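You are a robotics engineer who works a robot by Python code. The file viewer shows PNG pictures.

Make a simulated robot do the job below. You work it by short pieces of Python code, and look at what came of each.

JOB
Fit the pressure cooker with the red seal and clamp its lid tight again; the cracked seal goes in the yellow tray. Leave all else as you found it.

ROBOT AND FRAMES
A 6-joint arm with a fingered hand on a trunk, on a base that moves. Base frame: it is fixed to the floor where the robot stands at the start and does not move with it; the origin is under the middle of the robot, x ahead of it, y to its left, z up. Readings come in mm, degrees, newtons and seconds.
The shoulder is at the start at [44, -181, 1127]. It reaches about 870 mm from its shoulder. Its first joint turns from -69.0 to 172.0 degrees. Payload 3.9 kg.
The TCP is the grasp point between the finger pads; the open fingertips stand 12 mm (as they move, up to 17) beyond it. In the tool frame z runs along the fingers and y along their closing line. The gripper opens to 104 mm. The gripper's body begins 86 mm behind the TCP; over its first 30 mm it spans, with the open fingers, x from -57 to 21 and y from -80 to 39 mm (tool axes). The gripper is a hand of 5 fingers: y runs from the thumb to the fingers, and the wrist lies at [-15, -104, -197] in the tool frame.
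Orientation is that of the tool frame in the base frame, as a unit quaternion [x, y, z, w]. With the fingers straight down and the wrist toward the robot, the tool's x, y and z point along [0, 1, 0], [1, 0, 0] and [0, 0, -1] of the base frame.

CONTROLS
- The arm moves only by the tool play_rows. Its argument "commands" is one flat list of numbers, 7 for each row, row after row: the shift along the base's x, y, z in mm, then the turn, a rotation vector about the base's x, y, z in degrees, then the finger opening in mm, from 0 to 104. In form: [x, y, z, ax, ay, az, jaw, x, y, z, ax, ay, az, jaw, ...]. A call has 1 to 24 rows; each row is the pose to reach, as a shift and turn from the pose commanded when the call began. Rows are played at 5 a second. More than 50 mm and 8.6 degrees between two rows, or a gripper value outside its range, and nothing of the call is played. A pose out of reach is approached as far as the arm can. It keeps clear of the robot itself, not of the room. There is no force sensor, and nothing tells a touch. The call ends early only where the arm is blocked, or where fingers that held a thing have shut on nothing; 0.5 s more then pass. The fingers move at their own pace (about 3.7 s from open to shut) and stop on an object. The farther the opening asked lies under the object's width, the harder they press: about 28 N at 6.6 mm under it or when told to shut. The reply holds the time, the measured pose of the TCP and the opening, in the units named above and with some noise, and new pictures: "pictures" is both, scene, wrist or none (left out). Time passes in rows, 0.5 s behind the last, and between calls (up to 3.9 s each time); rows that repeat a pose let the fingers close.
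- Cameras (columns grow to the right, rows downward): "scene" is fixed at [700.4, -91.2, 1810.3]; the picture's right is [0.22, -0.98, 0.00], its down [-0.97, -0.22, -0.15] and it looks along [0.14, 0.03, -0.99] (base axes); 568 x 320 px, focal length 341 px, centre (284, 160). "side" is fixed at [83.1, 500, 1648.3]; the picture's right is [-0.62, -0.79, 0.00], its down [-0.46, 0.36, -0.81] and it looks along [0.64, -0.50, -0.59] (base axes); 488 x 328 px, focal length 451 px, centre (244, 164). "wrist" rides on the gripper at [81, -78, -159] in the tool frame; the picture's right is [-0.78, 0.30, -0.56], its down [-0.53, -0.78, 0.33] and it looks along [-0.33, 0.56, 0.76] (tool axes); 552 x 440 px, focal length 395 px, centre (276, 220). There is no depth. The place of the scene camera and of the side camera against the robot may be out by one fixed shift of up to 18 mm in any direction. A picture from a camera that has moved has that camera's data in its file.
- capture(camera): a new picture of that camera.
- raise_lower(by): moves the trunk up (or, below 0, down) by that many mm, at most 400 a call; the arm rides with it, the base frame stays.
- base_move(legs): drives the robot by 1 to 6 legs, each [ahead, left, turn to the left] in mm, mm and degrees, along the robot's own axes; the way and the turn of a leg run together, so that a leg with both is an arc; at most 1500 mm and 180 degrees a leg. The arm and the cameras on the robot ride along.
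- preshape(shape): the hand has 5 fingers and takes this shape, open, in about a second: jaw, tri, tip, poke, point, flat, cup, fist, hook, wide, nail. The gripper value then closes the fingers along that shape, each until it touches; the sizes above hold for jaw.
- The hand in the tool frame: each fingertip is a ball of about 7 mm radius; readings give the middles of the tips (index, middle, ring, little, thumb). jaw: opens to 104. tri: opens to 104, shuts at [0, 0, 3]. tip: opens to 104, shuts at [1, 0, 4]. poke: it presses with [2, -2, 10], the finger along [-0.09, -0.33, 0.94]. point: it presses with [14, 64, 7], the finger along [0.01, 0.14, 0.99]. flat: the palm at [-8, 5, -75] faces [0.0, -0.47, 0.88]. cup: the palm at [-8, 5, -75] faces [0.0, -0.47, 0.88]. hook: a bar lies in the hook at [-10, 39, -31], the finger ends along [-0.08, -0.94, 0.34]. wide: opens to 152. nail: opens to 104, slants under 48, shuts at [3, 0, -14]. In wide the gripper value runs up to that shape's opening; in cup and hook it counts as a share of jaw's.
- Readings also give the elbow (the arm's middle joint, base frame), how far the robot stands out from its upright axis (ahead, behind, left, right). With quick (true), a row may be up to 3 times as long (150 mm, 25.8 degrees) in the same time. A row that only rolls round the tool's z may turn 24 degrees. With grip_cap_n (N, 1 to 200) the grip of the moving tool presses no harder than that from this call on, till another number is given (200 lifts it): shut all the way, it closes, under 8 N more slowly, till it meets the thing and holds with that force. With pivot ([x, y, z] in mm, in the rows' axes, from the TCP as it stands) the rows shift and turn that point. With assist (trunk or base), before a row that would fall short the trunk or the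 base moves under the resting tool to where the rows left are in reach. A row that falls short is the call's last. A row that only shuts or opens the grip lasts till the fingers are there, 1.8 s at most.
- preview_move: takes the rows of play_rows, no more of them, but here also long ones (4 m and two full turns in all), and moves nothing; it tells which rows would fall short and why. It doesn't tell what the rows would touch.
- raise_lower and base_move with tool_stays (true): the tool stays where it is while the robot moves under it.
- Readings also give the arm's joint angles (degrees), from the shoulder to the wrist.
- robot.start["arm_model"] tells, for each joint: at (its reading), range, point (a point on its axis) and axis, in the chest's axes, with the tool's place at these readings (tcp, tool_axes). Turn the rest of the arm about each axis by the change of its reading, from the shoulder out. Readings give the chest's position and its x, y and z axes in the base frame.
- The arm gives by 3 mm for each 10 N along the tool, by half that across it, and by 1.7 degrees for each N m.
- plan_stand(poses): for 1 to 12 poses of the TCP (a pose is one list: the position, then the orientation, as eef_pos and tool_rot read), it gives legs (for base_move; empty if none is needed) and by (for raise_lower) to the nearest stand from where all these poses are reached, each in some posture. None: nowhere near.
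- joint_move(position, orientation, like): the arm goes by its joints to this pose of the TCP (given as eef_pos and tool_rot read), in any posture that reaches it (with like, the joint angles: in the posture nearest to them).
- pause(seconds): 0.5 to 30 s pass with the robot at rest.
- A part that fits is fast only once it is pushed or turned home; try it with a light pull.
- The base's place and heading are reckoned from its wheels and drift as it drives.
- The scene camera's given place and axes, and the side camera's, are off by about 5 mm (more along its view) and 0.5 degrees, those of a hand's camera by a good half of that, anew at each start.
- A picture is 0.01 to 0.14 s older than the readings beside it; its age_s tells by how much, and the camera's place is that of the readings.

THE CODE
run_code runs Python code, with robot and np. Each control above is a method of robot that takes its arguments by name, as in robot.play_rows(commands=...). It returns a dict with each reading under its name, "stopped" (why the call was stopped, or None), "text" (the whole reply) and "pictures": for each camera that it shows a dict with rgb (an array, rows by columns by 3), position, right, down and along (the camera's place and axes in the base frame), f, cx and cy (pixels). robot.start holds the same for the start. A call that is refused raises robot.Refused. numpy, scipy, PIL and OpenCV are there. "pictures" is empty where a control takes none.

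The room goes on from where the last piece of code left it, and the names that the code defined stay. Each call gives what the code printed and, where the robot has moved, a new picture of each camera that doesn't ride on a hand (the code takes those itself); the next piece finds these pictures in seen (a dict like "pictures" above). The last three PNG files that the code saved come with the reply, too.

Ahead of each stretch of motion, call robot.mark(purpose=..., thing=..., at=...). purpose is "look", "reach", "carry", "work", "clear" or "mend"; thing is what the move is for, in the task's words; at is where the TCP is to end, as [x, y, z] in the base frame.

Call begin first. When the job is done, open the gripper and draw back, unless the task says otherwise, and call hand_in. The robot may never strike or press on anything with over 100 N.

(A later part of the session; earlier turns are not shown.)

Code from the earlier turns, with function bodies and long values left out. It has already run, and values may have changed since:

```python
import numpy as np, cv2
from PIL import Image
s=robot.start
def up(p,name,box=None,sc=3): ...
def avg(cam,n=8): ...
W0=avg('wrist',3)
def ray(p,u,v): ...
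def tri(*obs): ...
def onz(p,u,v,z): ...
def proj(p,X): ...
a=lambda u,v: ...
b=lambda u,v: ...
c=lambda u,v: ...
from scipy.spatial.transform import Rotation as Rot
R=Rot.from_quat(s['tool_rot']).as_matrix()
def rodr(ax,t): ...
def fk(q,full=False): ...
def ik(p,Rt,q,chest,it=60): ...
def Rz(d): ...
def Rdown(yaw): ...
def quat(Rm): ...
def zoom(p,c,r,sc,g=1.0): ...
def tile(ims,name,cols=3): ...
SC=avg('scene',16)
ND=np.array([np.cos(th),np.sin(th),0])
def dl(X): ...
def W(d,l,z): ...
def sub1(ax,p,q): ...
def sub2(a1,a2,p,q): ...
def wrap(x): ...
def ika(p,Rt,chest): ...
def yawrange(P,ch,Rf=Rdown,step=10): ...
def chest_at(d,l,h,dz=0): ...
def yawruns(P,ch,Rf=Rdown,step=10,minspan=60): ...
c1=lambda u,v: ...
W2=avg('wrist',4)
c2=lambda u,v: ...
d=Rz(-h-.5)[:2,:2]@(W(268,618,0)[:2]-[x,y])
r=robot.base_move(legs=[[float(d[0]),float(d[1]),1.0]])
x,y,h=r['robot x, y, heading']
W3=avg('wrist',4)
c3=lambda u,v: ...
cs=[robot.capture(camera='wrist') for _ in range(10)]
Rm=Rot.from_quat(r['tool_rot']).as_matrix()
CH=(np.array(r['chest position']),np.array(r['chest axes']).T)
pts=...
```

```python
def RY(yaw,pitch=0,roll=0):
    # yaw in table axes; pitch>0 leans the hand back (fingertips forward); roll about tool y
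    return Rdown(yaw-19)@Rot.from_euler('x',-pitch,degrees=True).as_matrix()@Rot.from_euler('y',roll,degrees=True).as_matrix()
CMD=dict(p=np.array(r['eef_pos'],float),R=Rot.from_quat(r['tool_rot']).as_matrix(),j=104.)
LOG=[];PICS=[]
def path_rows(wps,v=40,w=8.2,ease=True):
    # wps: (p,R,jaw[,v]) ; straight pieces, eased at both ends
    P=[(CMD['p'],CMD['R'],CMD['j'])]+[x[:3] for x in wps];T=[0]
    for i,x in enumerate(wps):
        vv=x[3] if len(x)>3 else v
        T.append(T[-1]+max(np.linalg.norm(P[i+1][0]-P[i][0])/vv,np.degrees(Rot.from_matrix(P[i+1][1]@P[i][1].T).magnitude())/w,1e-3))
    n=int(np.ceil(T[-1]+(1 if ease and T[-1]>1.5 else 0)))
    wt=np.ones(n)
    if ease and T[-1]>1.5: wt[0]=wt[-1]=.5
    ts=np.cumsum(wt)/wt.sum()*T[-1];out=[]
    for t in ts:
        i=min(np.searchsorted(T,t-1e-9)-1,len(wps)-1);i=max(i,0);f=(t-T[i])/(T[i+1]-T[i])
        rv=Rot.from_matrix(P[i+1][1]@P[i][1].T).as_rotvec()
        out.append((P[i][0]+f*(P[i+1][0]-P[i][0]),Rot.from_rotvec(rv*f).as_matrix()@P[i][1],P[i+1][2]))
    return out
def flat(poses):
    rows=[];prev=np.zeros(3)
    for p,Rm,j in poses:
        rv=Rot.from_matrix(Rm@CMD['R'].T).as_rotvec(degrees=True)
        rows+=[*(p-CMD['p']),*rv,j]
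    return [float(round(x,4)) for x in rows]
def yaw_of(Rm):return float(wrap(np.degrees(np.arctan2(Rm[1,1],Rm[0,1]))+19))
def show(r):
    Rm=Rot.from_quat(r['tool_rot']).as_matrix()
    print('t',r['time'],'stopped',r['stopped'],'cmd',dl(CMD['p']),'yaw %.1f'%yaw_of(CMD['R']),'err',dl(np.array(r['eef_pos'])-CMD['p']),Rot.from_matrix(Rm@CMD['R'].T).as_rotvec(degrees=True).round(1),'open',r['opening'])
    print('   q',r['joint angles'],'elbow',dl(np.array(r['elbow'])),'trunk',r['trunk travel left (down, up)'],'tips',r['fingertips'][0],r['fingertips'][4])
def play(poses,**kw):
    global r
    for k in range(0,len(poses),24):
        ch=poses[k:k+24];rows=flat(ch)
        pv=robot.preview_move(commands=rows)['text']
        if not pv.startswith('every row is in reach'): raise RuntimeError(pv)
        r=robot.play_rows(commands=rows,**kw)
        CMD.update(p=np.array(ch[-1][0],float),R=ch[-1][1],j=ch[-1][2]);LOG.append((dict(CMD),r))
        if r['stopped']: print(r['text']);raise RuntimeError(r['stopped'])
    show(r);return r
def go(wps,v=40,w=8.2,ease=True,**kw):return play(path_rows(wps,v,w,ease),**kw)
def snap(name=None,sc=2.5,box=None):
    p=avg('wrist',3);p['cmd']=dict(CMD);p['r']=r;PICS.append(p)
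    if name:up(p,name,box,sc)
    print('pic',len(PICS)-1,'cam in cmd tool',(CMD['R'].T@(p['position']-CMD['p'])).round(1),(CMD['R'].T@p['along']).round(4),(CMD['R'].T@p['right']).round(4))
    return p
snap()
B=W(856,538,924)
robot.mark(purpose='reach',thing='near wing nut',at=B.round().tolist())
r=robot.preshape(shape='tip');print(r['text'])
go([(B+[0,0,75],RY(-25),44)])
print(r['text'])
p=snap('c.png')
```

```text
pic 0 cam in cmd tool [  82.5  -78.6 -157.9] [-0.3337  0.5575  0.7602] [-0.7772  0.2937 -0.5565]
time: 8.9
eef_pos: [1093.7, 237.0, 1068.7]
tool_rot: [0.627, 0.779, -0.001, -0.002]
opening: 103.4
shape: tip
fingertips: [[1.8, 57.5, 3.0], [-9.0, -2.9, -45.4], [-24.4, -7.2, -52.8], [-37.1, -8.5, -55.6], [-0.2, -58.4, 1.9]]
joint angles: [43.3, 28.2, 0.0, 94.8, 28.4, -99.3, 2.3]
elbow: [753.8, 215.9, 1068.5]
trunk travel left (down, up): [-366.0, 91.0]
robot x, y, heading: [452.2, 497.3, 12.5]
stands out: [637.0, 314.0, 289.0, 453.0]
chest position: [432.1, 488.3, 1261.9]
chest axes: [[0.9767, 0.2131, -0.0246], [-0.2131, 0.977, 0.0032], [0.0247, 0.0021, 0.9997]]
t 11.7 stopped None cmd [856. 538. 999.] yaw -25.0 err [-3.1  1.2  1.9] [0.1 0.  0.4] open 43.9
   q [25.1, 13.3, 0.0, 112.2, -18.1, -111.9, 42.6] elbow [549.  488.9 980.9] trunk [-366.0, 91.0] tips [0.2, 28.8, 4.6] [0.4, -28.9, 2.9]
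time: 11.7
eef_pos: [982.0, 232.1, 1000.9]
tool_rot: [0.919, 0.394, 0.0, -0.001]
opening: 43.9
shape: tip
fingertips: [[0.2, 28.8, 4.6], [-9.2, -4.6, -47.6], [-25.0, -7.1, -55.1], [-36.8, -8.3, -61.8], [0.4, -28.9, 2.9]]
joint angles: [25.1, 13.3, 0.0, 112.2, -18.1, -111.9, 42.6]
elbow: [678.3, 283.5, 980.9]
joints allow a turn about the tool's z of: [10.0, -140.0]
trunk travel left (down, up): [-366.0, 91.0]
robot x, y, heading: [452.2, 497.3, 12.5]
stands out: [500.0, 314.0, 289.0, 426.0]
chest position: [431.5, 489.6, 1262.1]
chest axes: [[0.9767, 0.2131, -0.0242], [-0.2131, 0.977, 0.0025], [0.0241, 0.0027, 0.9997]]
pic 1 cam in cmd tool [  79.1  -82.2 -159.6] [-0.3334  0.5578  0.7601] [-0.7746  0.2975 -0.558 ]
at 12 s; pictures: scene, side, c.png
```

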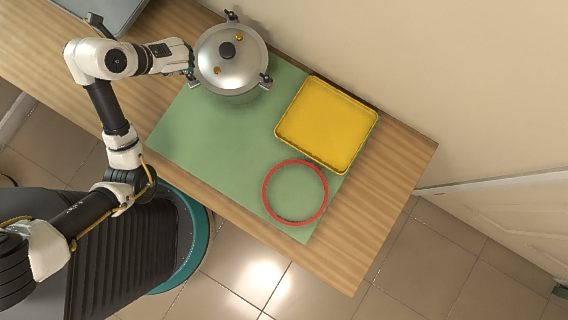

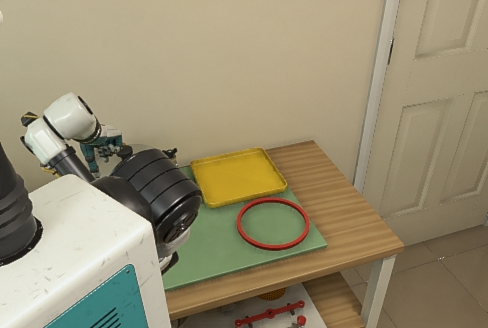

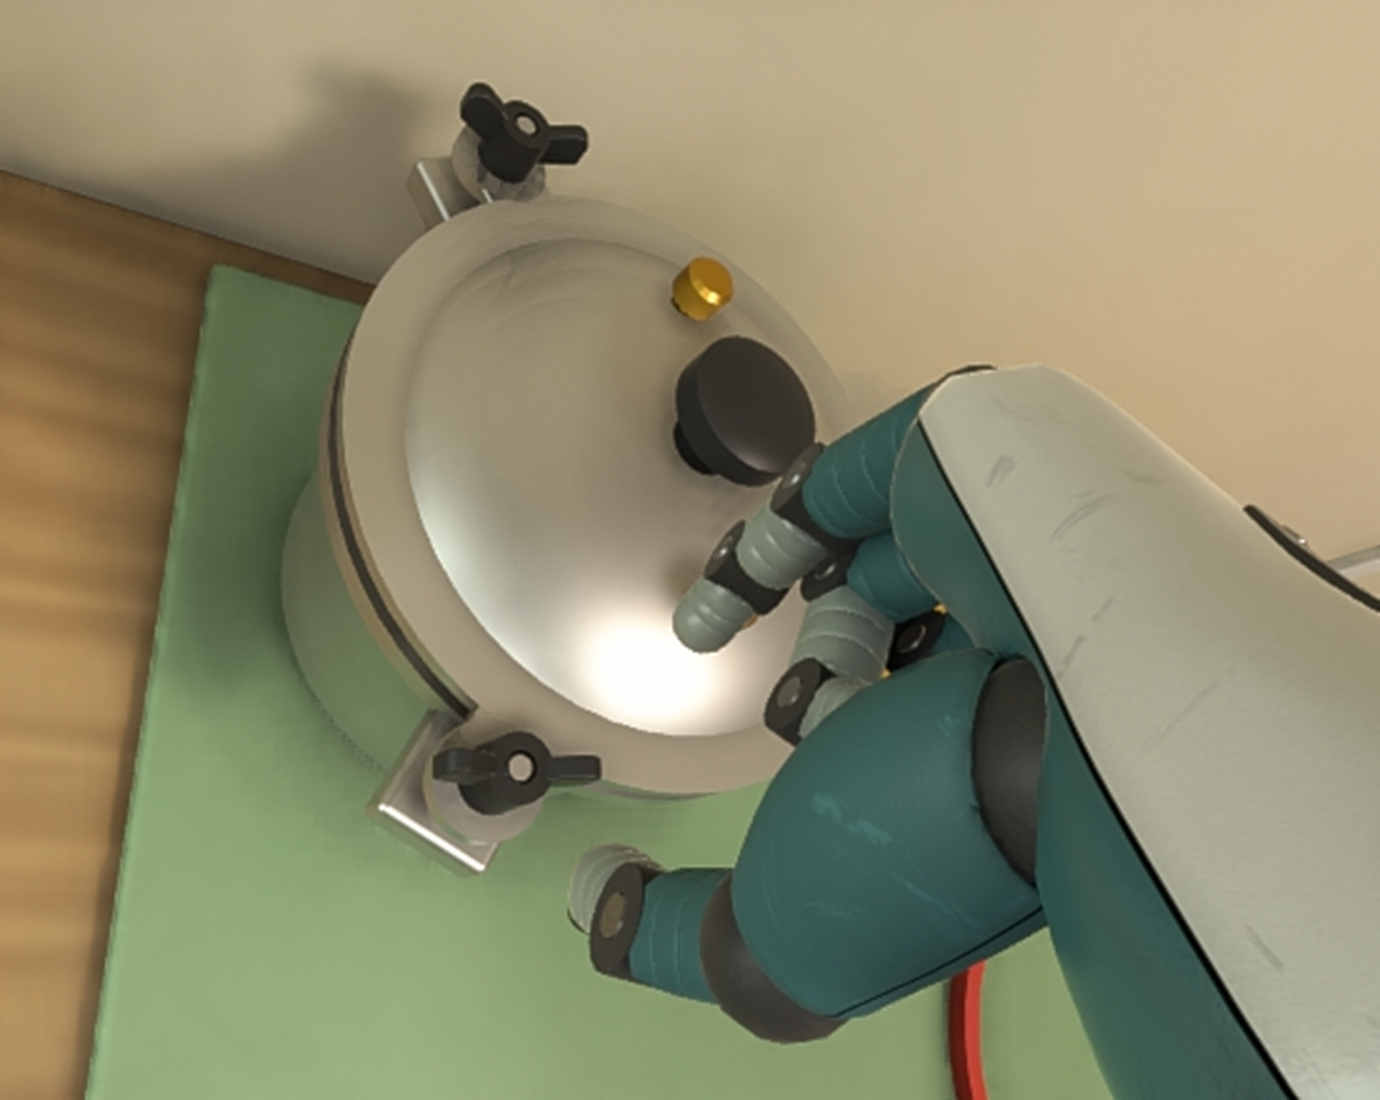

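```python
import re,ast
from scipy.optimize import least_squares
def cmd_est(n=12,seed=0):
    rg=np.random.default_rng(seed);T=np.array(r['fingertips']);Y=[]
    for i in range(n):
        d=rg.uniform(-1,1,3)
        t=robot.preview_move(commands=[*map(float,d),0,0,0,CMD['j']])['text']
        Y.append(np.array(ast.literal_eval(t.split('(base frame): ')[1].split('\n')[0]))-d)
    Y=np.array(Y);sd=Y.std(0).mean();Y=Y.mean(0)
    Rr,_=Rot.align_vectors(Y-Y.mean(0),T-T.mean(0));Rm=Rr.as_matrix();p=Y.mean(0)-Rm@T.mean(0)
    print('preview cmd diff',dl(p-CMD['p']),Rot.from_matrix(Rm@CMD['R'].T).as_rotvec(degrees=True).round(2),'sd',sd.round(2),'res',np.abs(T@Rm.T+p-Y).max().round(2))
    return p,Rm
pe,Re=cmd_est(20)
print(dl(p['position']-Re@np.array([81,-78,-159])-CMD['p']))
Rm=Rot.from_quat(r['tool_rot']).as_matrix();print(Rm.T@(p['position']-r['eef_pos']))
cp_=lambda p,u,v,sc=2.5:(p,u/sc-.5,v/sc-.5)
print('A',dl(tri(c3(727,761),cp_(p,526,123))[0]),dl(tri(c2(603,265),cp_(p,526,123))[0]),dl(onz(*cp_(p,526,123),924)))
print('B',dl(tri(c2(90,419),cp_(p,520,766))[0]),dl(onz(*cp_(p,520,766),924)))
TC=dict(position=np.array([81,-78,-159.]),right=np.array([-0.7755,0.2966,-0.5573]),down=np.array([-0.5355,-0.7762,0.3328]),along=np.array([-0.3336,0.557,0.7606]),f=395.,cx=276.,cy=220.)
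for t in r['fingertips']:print((proj(TC,t)+.5)*2.5)
tile([zoom(p,(208,308),40,9,.6),zoom(p,(208,55),40,9,.6)],'a.png',2)
tile([zoom(p,(285,240),40,9,.8),zoom(p,(250,360),40,9,.8)],'b.png',2)
```

```text
preview cmd diff [-2.   0.5  1.7] [-0.44 -0.14  0.38] sd 0.28 res 0.58
[-3.1 -0.7  1.5]
[  80.07236742  -78.59976055 -157.49270973]
A [1057.9  540.6  936.6] [1061.9  539.1  931.6] [1072.2  535.2  924. ]
B [856.1 539.5 930.6] [858.6 536.1 924. ]
[706.06179945 620.632346  ]
[879.21304443 731.38447482]
[982.1395581  784.25404752]
[1067.00570219  819.66144074]
[617.99385423 879.32660758]
at 12 s; pictures: scene, side, a.png, b.png
```

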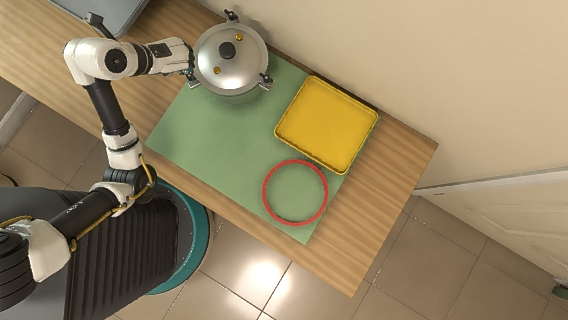

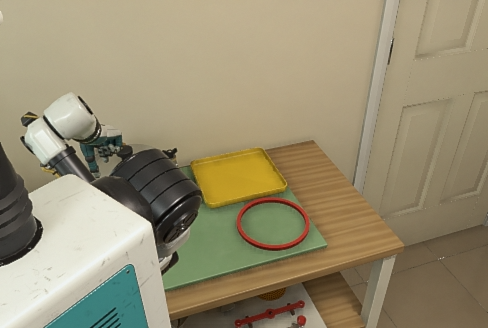

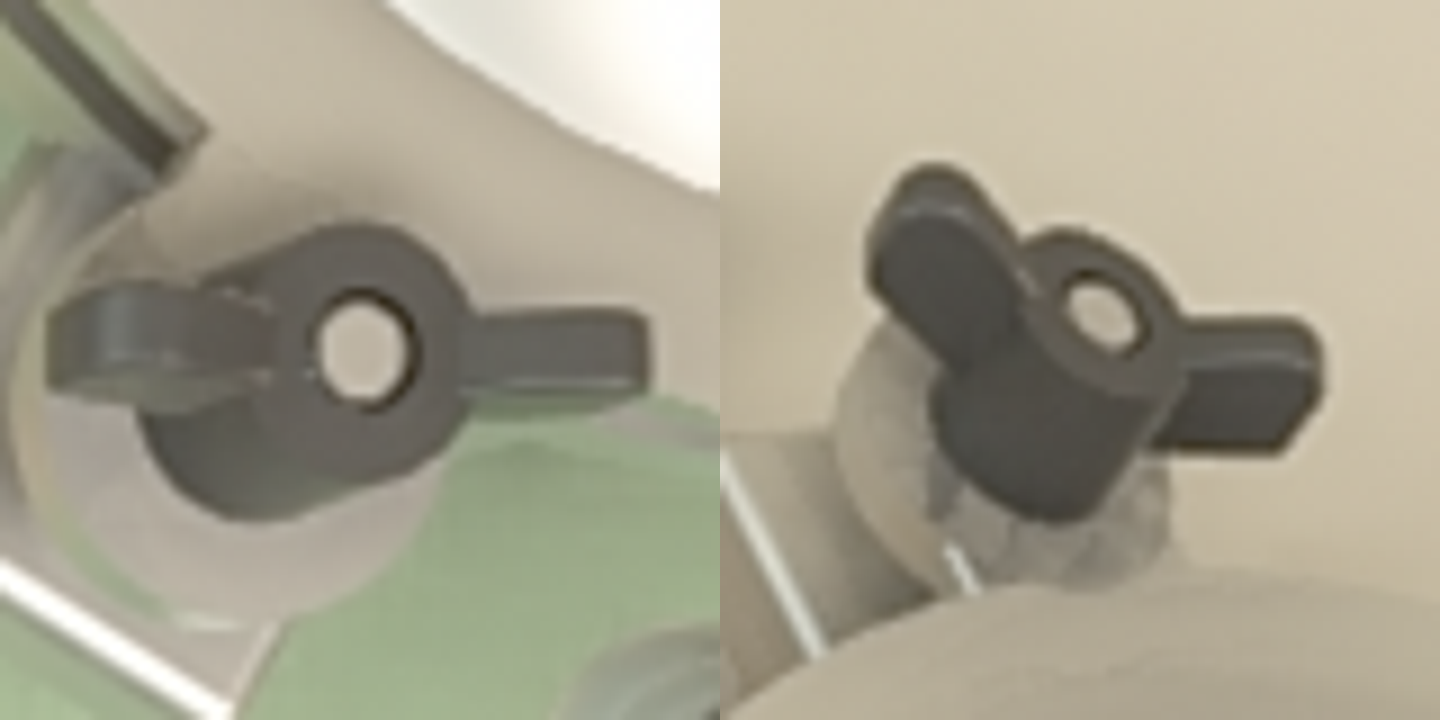

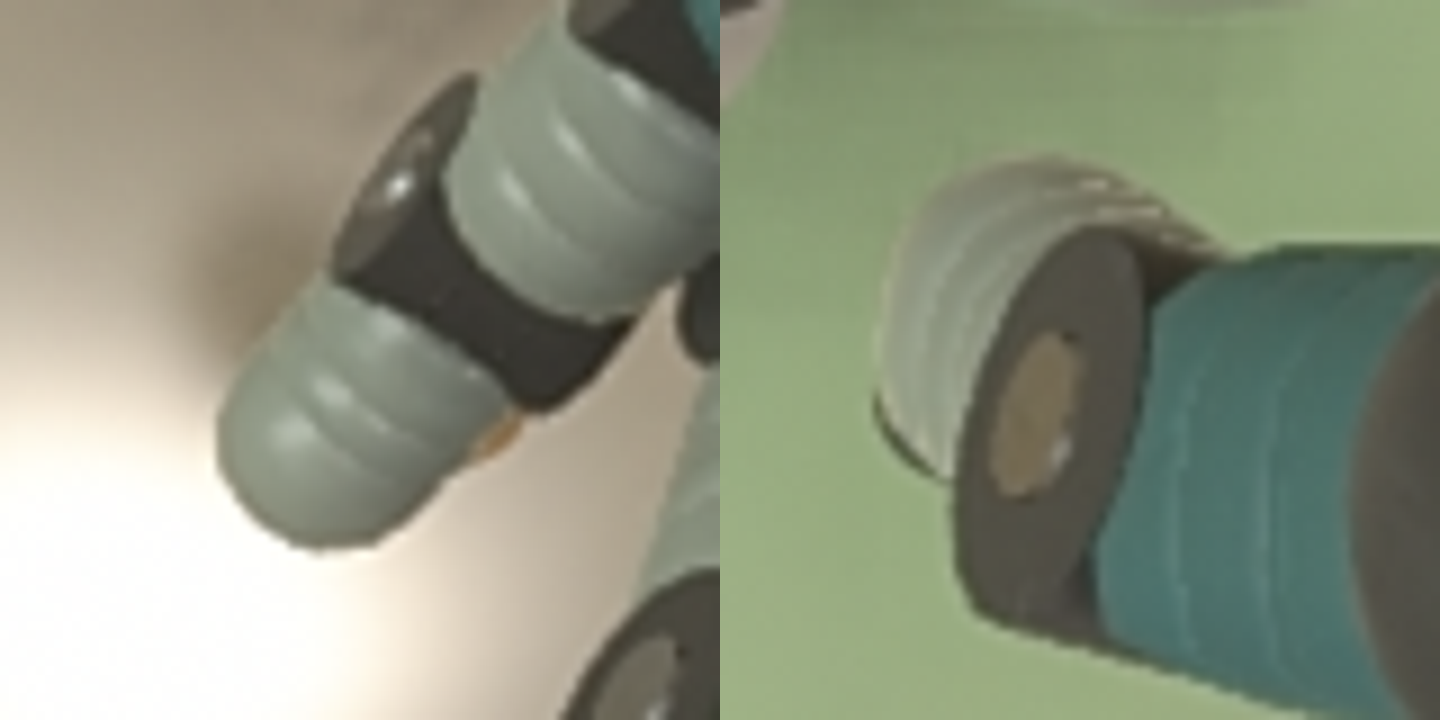

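```python
CMD['p']=CMD['p']+W(-2.4,.4,1.7);CMD['R']=Rz(.25)@CMD['R'];p['cmd']=dict(CMD)
def circ(C,rad,n=48,Rm=np.eye(3)):
    t=np.linspace(0,2*np.pi,n+1);return C+(np.c_[np.cos(t),np.sin(t),0*t]*rad)@Rm.T
def overlay(p,c,rad,sc,curves,g=.6):
    c=(int(round(c[0])),int(round(c[1])))
    im=np.array(zoom(p,c,rad,sc,g));cols=[(255,0,0),(0,255,255),(255,255,0),(0,255,0),(255,0,255),(0,0,255)]
    for i,cv in enumerate(curves):
        uv=(proj(p,np.atleast_2d(cv))+.5-[c[0]-rad,c[1]-rad])*sc-.5
        for q in uv: cv2.circle(im,(int(round(q[0]*16)),int(round(q[1]*16))),20,cols[i%6],-1,cv2.LINE_AA,4)
    return Image.fromarray(im)
zc=lambda p,c,rad,sc,u,v:(p,c[0]-rad+u/sc-.5,c[1]-rad+v/sc-.5)
Bt=onz(*zc(p,(208,308),40,9,366,348),930.5);At=onz(*zc(p,(208,55),40,9,1104-720,312),930.5);print(dl(Bt),dl(At),np.linalg.norm(At-Bt))
Z=np.array([0,0,1.])
def nutc(T,h=16):return [circ(T,8.8),circ(T,4.4,24),circ(T-Z*h,8.8),circ(T-Z*h,16.5)]
tile([overlay(p,(208,308),40,9,nutc(Bt)),overlay(p,(208,55),40,9,nutc(At))],'a.png',2)
def onplane(p,u,v,P0,n):
    o,d=ray(p,u,v);return o+d*((P0-o)@n)/(d@n)
for uv in ((920,200),(868,255),(950,372),(1030,295),(1185,360),(1300,360),(1320,390),(1280,455),(1150,450)):
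    print(uv,dl(onplane(*zc(p,(208,55),40,9,uv[0]-720,uv[1]),At-ND*2.8,ND)-At))
```

```text
[857.2 538.7 930.5] [1064.7  538.   930.5] 207.47472343095922
(920, 200) [-2.8 20.   5.9]
(868, 255) [-2.8 21.5 -2. ]
(950, 372) [ -2.8  10.1 -11. ]
(1030, 295) [-2.8  7.6  1. ]
(1185, 360) [-2.8 -7.5  1.1]
(1300, 360) [ -2.8 -16.5   6.4]
(1320, 390) [ -2.8 -19.8   4.1]
(1280, 455) [ -2.8 -20.5  -5. ]
(1150, 450) [ -2.8  -9.7 -10.6]
at 12 s; pictures: a.png
```

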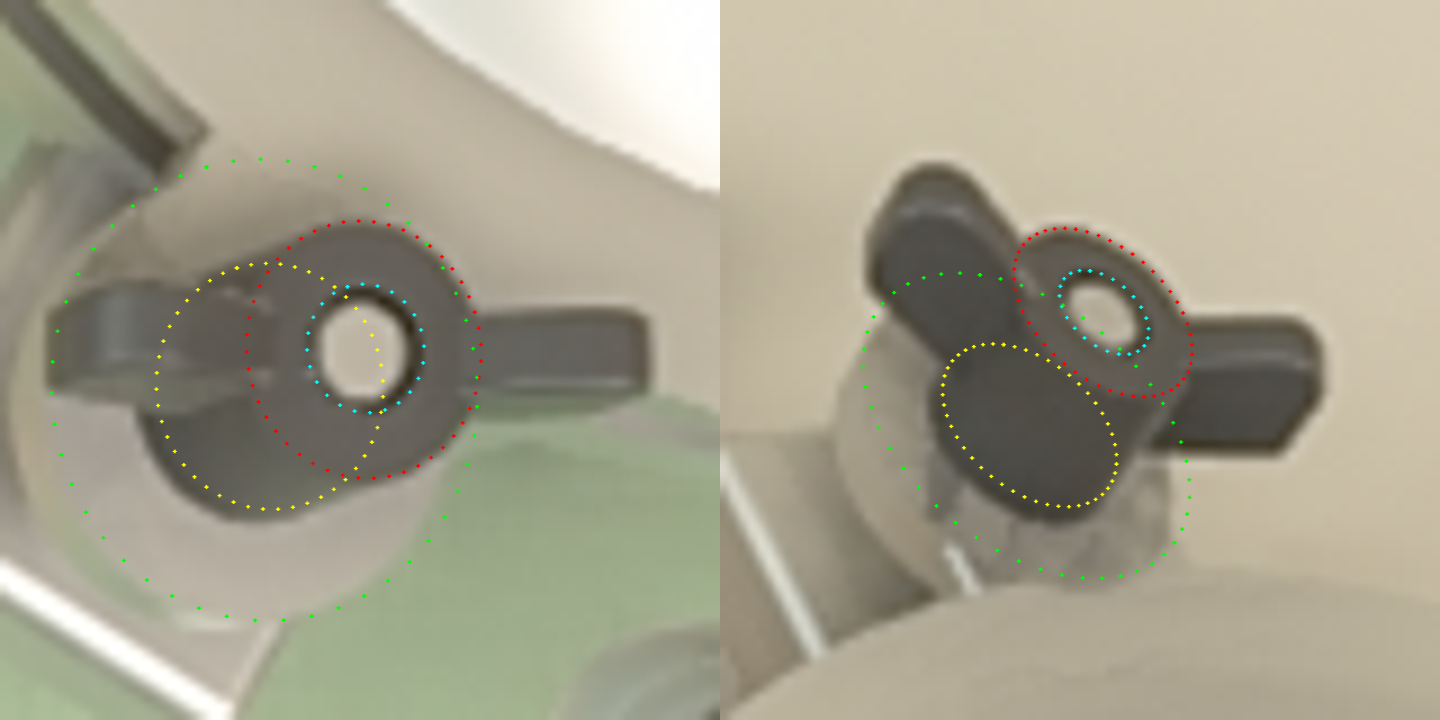

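```python
B=Bt.copy();A=At.copy()
def TP(T,yaw,dz=0,pitch=0,roll=0):
    Rm=RY(yaw,pitch,roll);return T+Z*(dz-6)-Rm@np.array([.4,0,3.8]),Rm
go([(*TP(B,-30,25),30,25),(*TP(B,-30,0),30,12)])
p=snap('c.png')
tile([overlay(p,proj(p,B),60,8,nutc(B,17.5))],'a.png',1)
```

```text
t 13.1 stopped None cmd [857.  538.3 928.3] yaw -30.0 err [ 0.5  0.2 -0.6] [-0.2 -0.2 -0. ] open 29.9
   q [18.6, 11.0, 0.0, 105.1, -21.6, -101.5, 51.5] elbow [519.3 481.7 957.6] trunk [-366.0, 91.0] tips [0.5, 21.5, 4.0] [0.0, -23.3, 2.4]
pic 2 cam in cmd tool [  79.   -78.4 -157.6] [-0.3327  0.5588  0.7596] [-0.7773  0.2936 -0.5565]
at 13 s; pictures: scene, side, c.png, a.png
```

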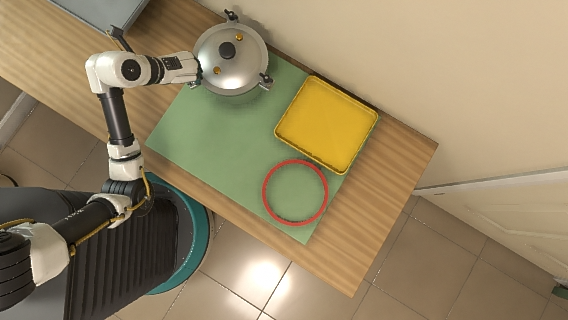

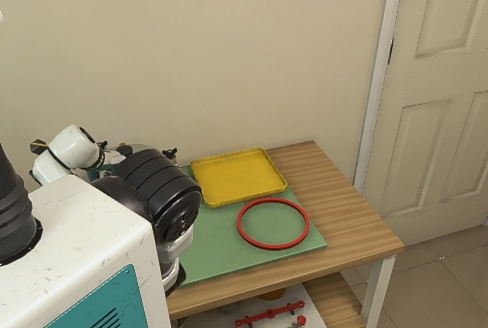

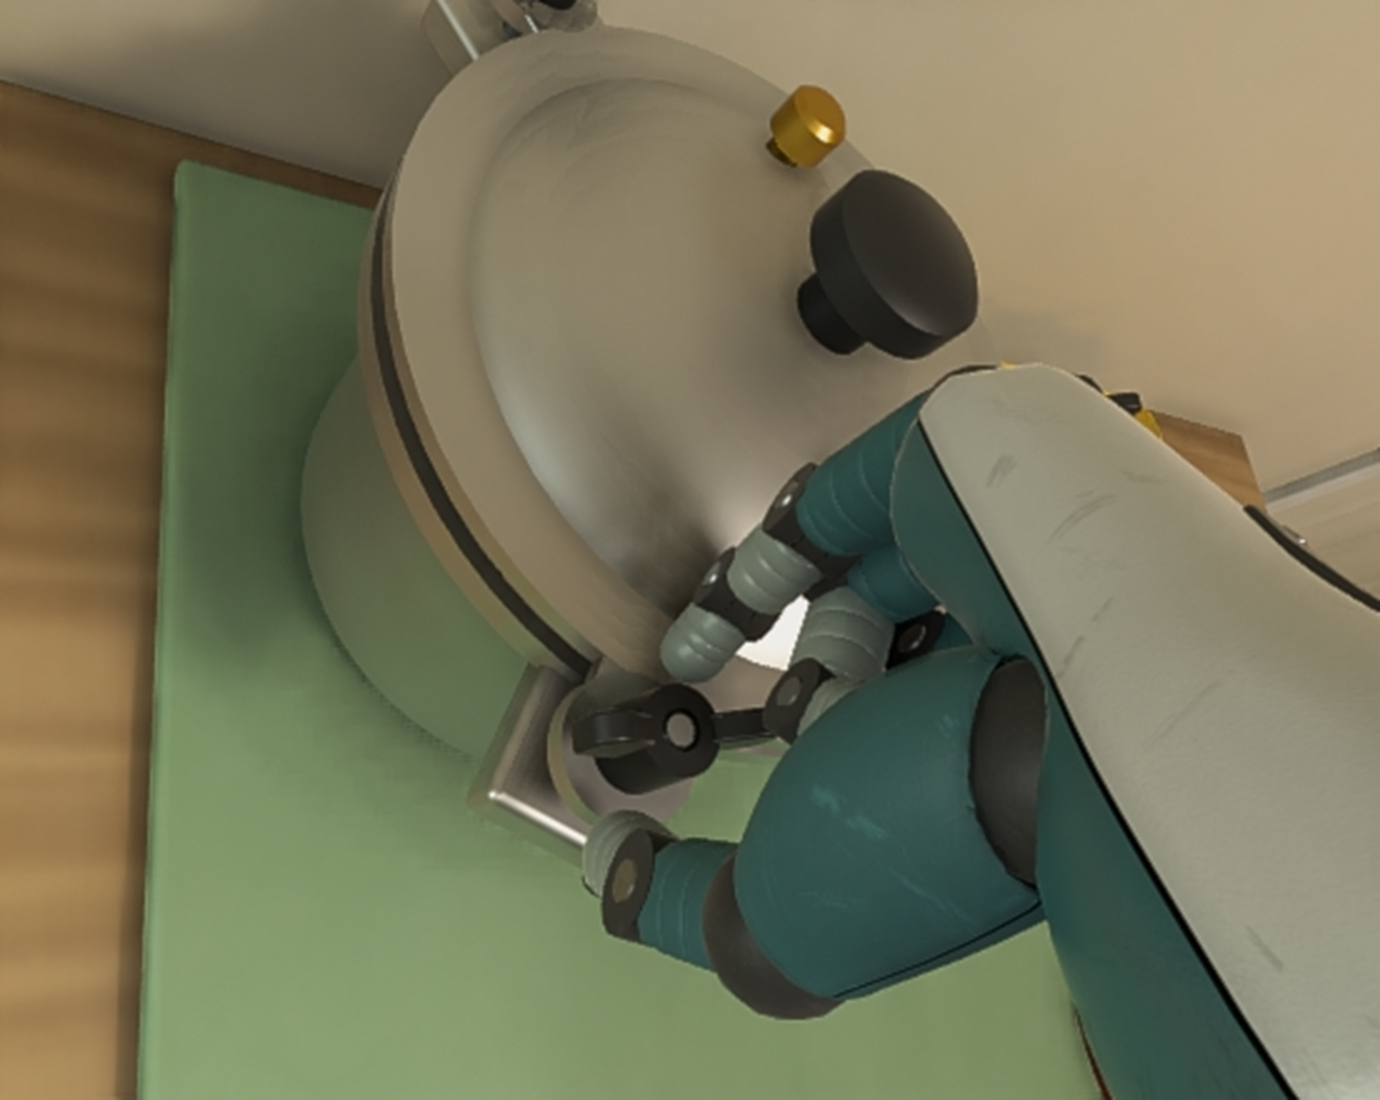

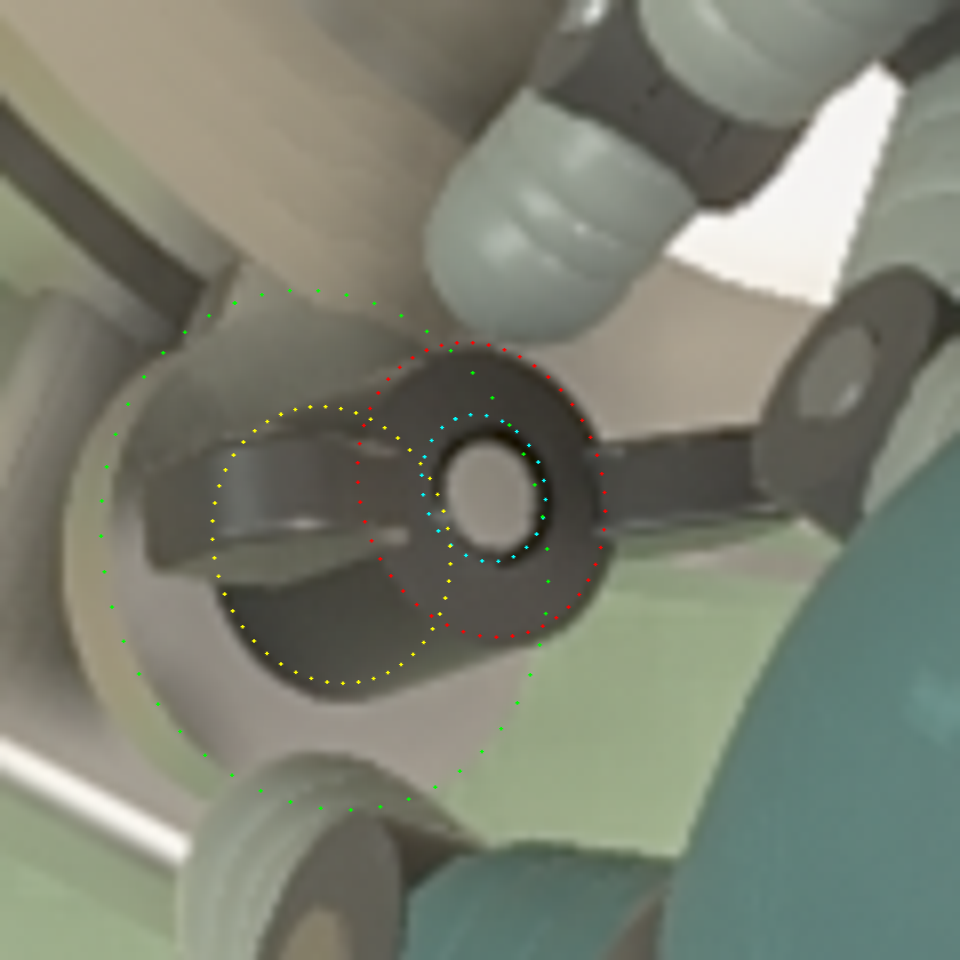

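```python
def jaw(j,n=1,**kw):return play([(CMD['p'],CMD['R'],j)]*n,**kw)
def arc(T,y0,y1,dz0,dz1,j,pitch=lambda y:0,roll=lambda y:0):
    n=max(int(abs(y1-y0)/10),1)
    return [(*TP(T,y0+(y1-y0)*f,dz0+(dz1-dz0)*f,pitch(y0+(y1-y0)*f),roll(y0+(y1-y0)*f)),j) for f in np.linspace(0,1,n+1)[1:]]
robot.mark(purpose='work',thing='near wing nut',at=CMD['p'].round().tolist())
jaw(6)
p=snap();i1=overlay(p,proj(p,B),60,6,nutc(B,17.5))
go(arc(B,-30,18,0,.3,6))
p=snap('c.png')
tile([i1,overlay(p,proj(p,B),60,6,nutc(B,17.5))],'a.png',2)
```

```text
t 14.7 stopped None cmd [857.  538.3 928.3] yaw -30.0 err [ 1.   0.  -0.6] [-0.2 -0.2 -0. ] open 14.9
   q [18.6, 11.0, 0.0, 105.1, -21.7, -101.5, 51.5] elbow [519.3 481.7 957.6] trunk [-366.0, 91.0] tips [0.7, 13.2, 3.5] [-0.1, -13.0, 2.1]
pic 3 cam in cmd tool [  79.1  -78.2 -157.6] [-0.3323  0.5597  0.7592] [-0.7773  0.2934 -0.5566]
t 16.6 stopped None cmd [857.3 538.3 928.6] yaw 18.0 err [ 0.5 -2.3 -1.3] [-0.4 -0.2 -1.1] open 14.4
   q [7.5, 32.4, 0.0, 116.8, 18.9, -85.3, 26.2] elbow [518.7 350.4 988.7] trunk [-366.0, 91.0] tips [0.6, 12.8, 2.5] [11.0, -9.9, 0.9]
pic 4 cam in cmd tool [  80.4  -77.9 -158.4] [-0.3498  0.5539  0.7555] [-0.7778  0.2779 -0.5639]
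at 17 s; pictures: scene, side, c.png, a.png
```

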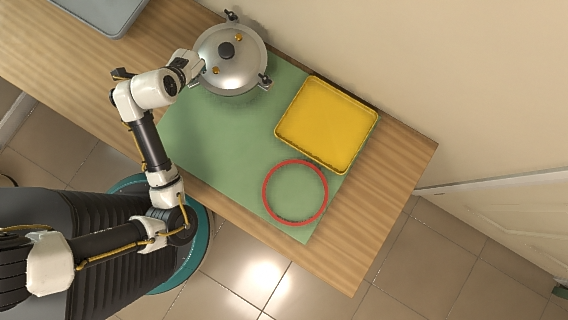

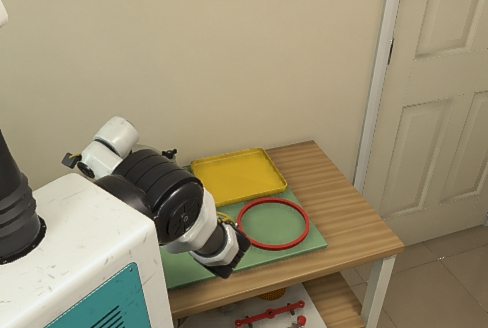

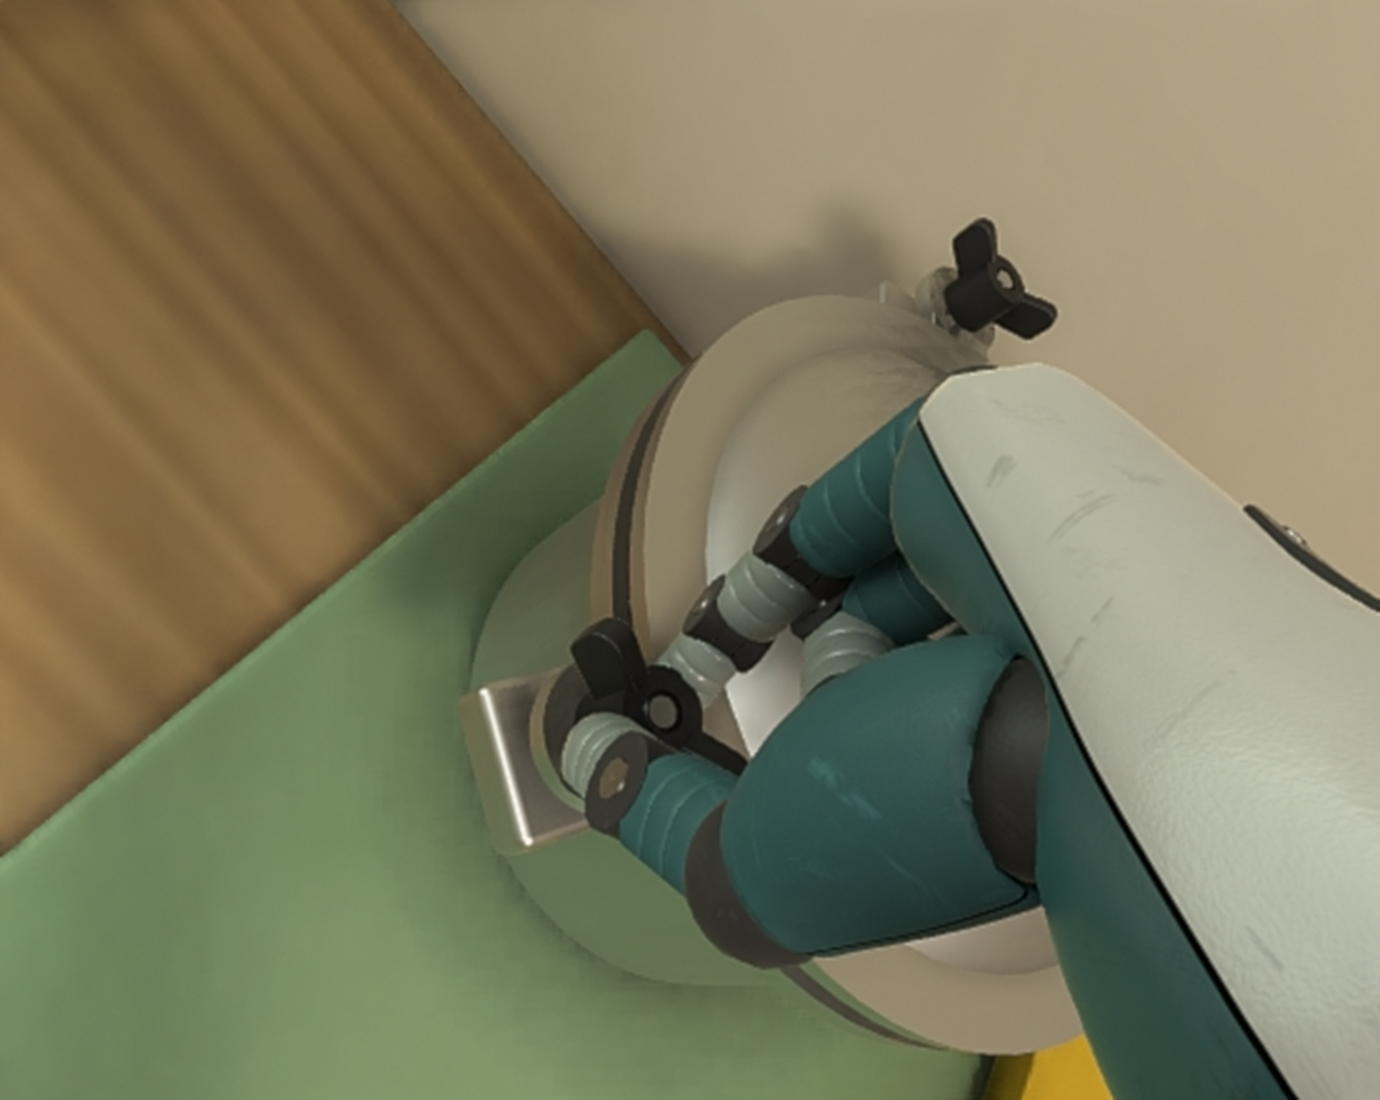

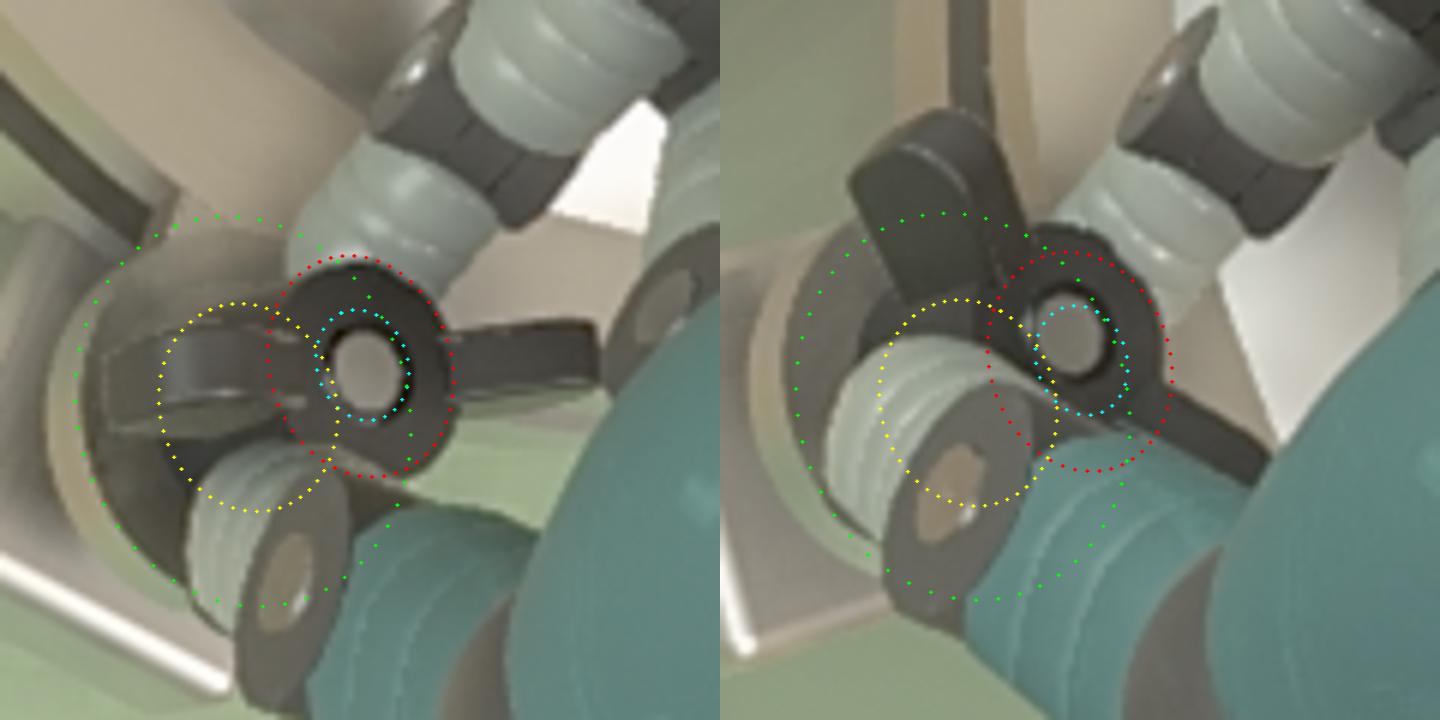

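```python
WP=np.array([(8,.8),(12,3.5),(16.5,6.3),(19.5,5.5),(21,1),(21,-3.5),(15,-7.5),(9.7,-10.8)])
def wings(T,n,Rm=np.eye(3)):
    Rn=Rm@Rz(n-19);o=[]
    for sg in(1,-1):
        for t in(-2.8,2.8):
            for i in range(len(WP)-1):
                for f in(0,.5):
                    w=WP[i]*(1-f)+WP[i+1]*f;o.append(T+Rn@np.array([t,sg*w[0],w[1]]))
    return np.array(o)
def nutc(T,n=None,Rm=np.eye(3)):return [circ(T,8.6,48,Rm),circ(T,4.1,24,Rm),circ(T-Rm@Z*17.5,9.,48,Rm)]+([wings(T,n,Rm)] if n is not None else [])
B1=onz(*cp_(p,663,712),930.5);A1=onz(*cp_(p,1006,278),930.5);print(dl(B1),dl(A1))
tile([overlay(p,proj(p,B),60,6,nutc(B1,0)),overlay(p,proj(p,A),40,9,nutc(A,0))],'a.png',2)
S2=avg('scene',6)
tile([zoom(SC,(245,60),45,8),zoom(S2,(245,60),45,8)],'b.png',2)
def shift(p1,p2,c,rad=7):
    g=lambda p:cv2.cvtColor(np.asarray(p['rgb']).astype(np.float32),cv2.COLOR_RGB2GRAY)[c[1]-rad:c[1]+rad,c[0]-rad:c[0]+rad]
    M=np.eye(2,3,dtype=np.float32)
    cc,M=cv2.findTransformECC(g(p1),g(p2),M,cv2.MOTION_TRANSLATION,(3,100,1e-6),None,1);return round(cc,3),M[:,2].round(2)
print(shift(SC,S2,(231,15)),shift(SC,S2,(266,79)))
```

```text
[857.9 540.8 930.5] [1068.4  537.2  930.5]
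Traceback (most recent call last):
  File "code20", line 20, in <module>
    print(shift(SC,S2,(231,15)),shift(SC,S2,(266,79)))
                                ~~~~~^^^^^^^^^^^^^^^^
  File "code20", line 19, in shift
    cc,M=cv2.findTransformECC(g(p1),g(p2),M,cv2.MOTION_TRANSLATION,(3,100,1e-6),None,1);return round(cc,3),M[:,2].round(2)
         ~~~~~~~~~~~~~~~~~~~~^^^^^^^^^^^^^^^^^^^^^^^^^^^^^^^^^^^^^^^^^^^^^^^^^^^^^^^^^^
cv2.error: OpenCV(4.12.0) /io/opencv/modules/video/src/ecc.cpp:589: error: (-7:Iterations do not converge) The algorithm stopped before its convergence. The correlation is going to be minimized. Images may be uncorrelated or non-overlapped in function 'findTransformECC'
at 17 s; pictures: a.png, b.png
```

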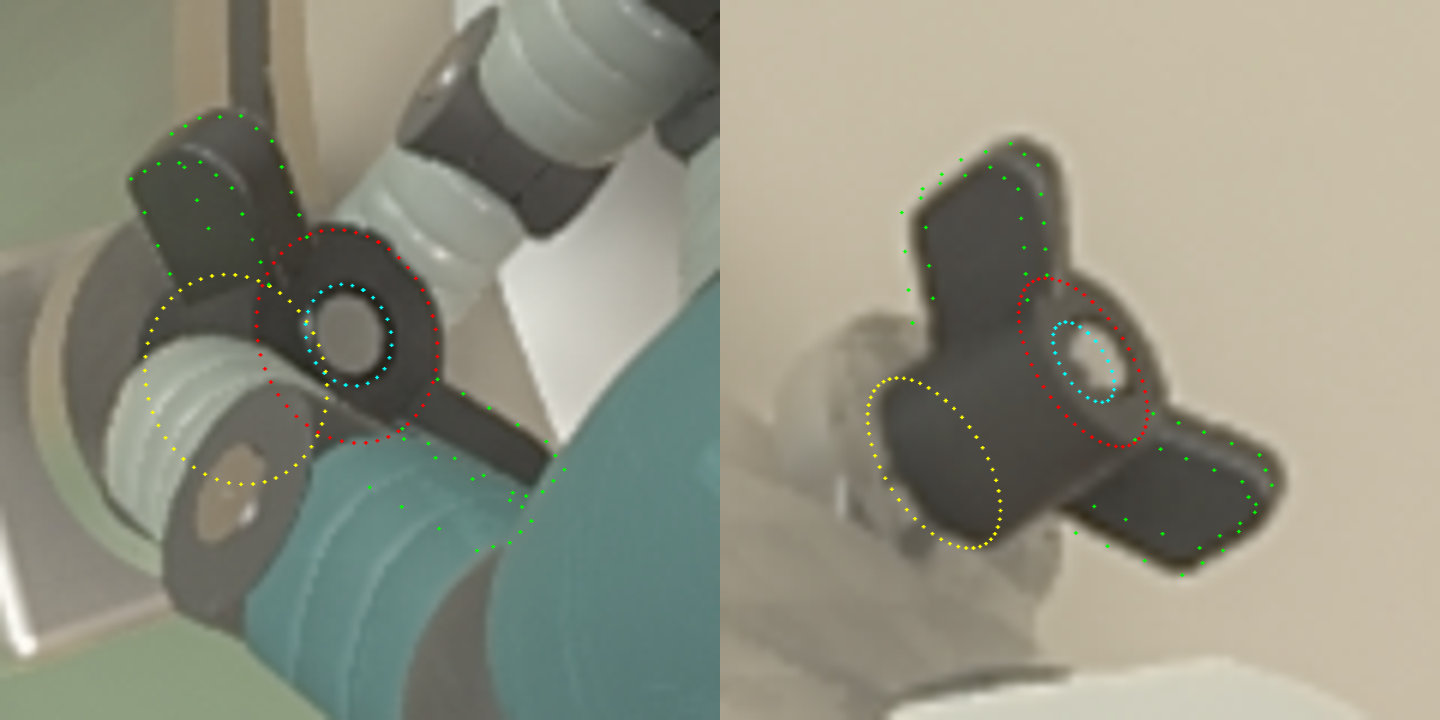

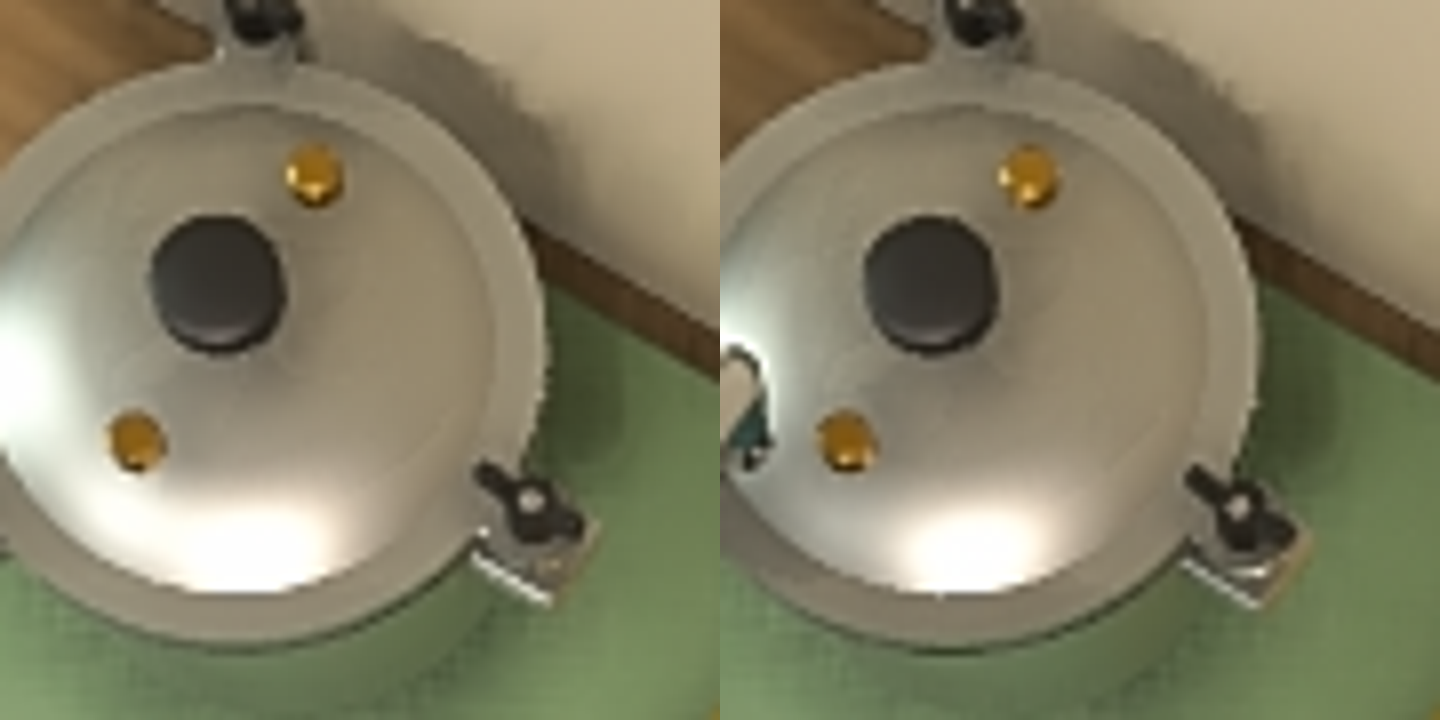

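```python
B=B1.copy()
def TP(T,yaw,dz=0,pitch=0,roll=0):
    Rm=RY(yaw,pitch,roll);return T+Z*(dz-6)-Rm@np.array([.3,-.3,3.1]),Rm
robot.mark(purpose='work',thing='near wing nut',at=TP(B,60,4.5)[0].round().tolist())
play([(CMD['p'],CMD['R'],25)]+path_rows(arc(B,18,52,3,4.5,25)))
p=snap('c.png')
def cmdcam(p):
    q=dict(p);c=p['cmd'];q['position']=c['p']+c['R']@TC['position']
    for k in('right','down','along'):q[k]=c['R']@TC[k]
    return q
tile([overlay(p,proj(p,B),60,6,nutc(B,0)),overlay(cmdcam(p),proj(p,B),60,6,nutc(B,0))],'a.png',2)
```

```text
t 19.2 stopped None cmd [858.3 540.9 932.1] yaw 52.0 err [0.3 0.2 2.5] [ 0.3 -0.3 -0.1] open 25.1
   q [6.9, 48.4, 0.0, 112.7, 54.1, -72.9, -2.6] elbow [ 547.6  285.8 1047.6] trunk [-366.0, 91.0] tips [-0.3, 18.5, 3.9] [0.2, -19.9, 3.3]
pic 5 cam in cmd tool [  80.1  -79.4 -159.3] [-0.3347  0.56    0.7579] [-0.7781  0.2897 -0.5575]
at 19 s; pictures: scene, side, c.png, a.png
```

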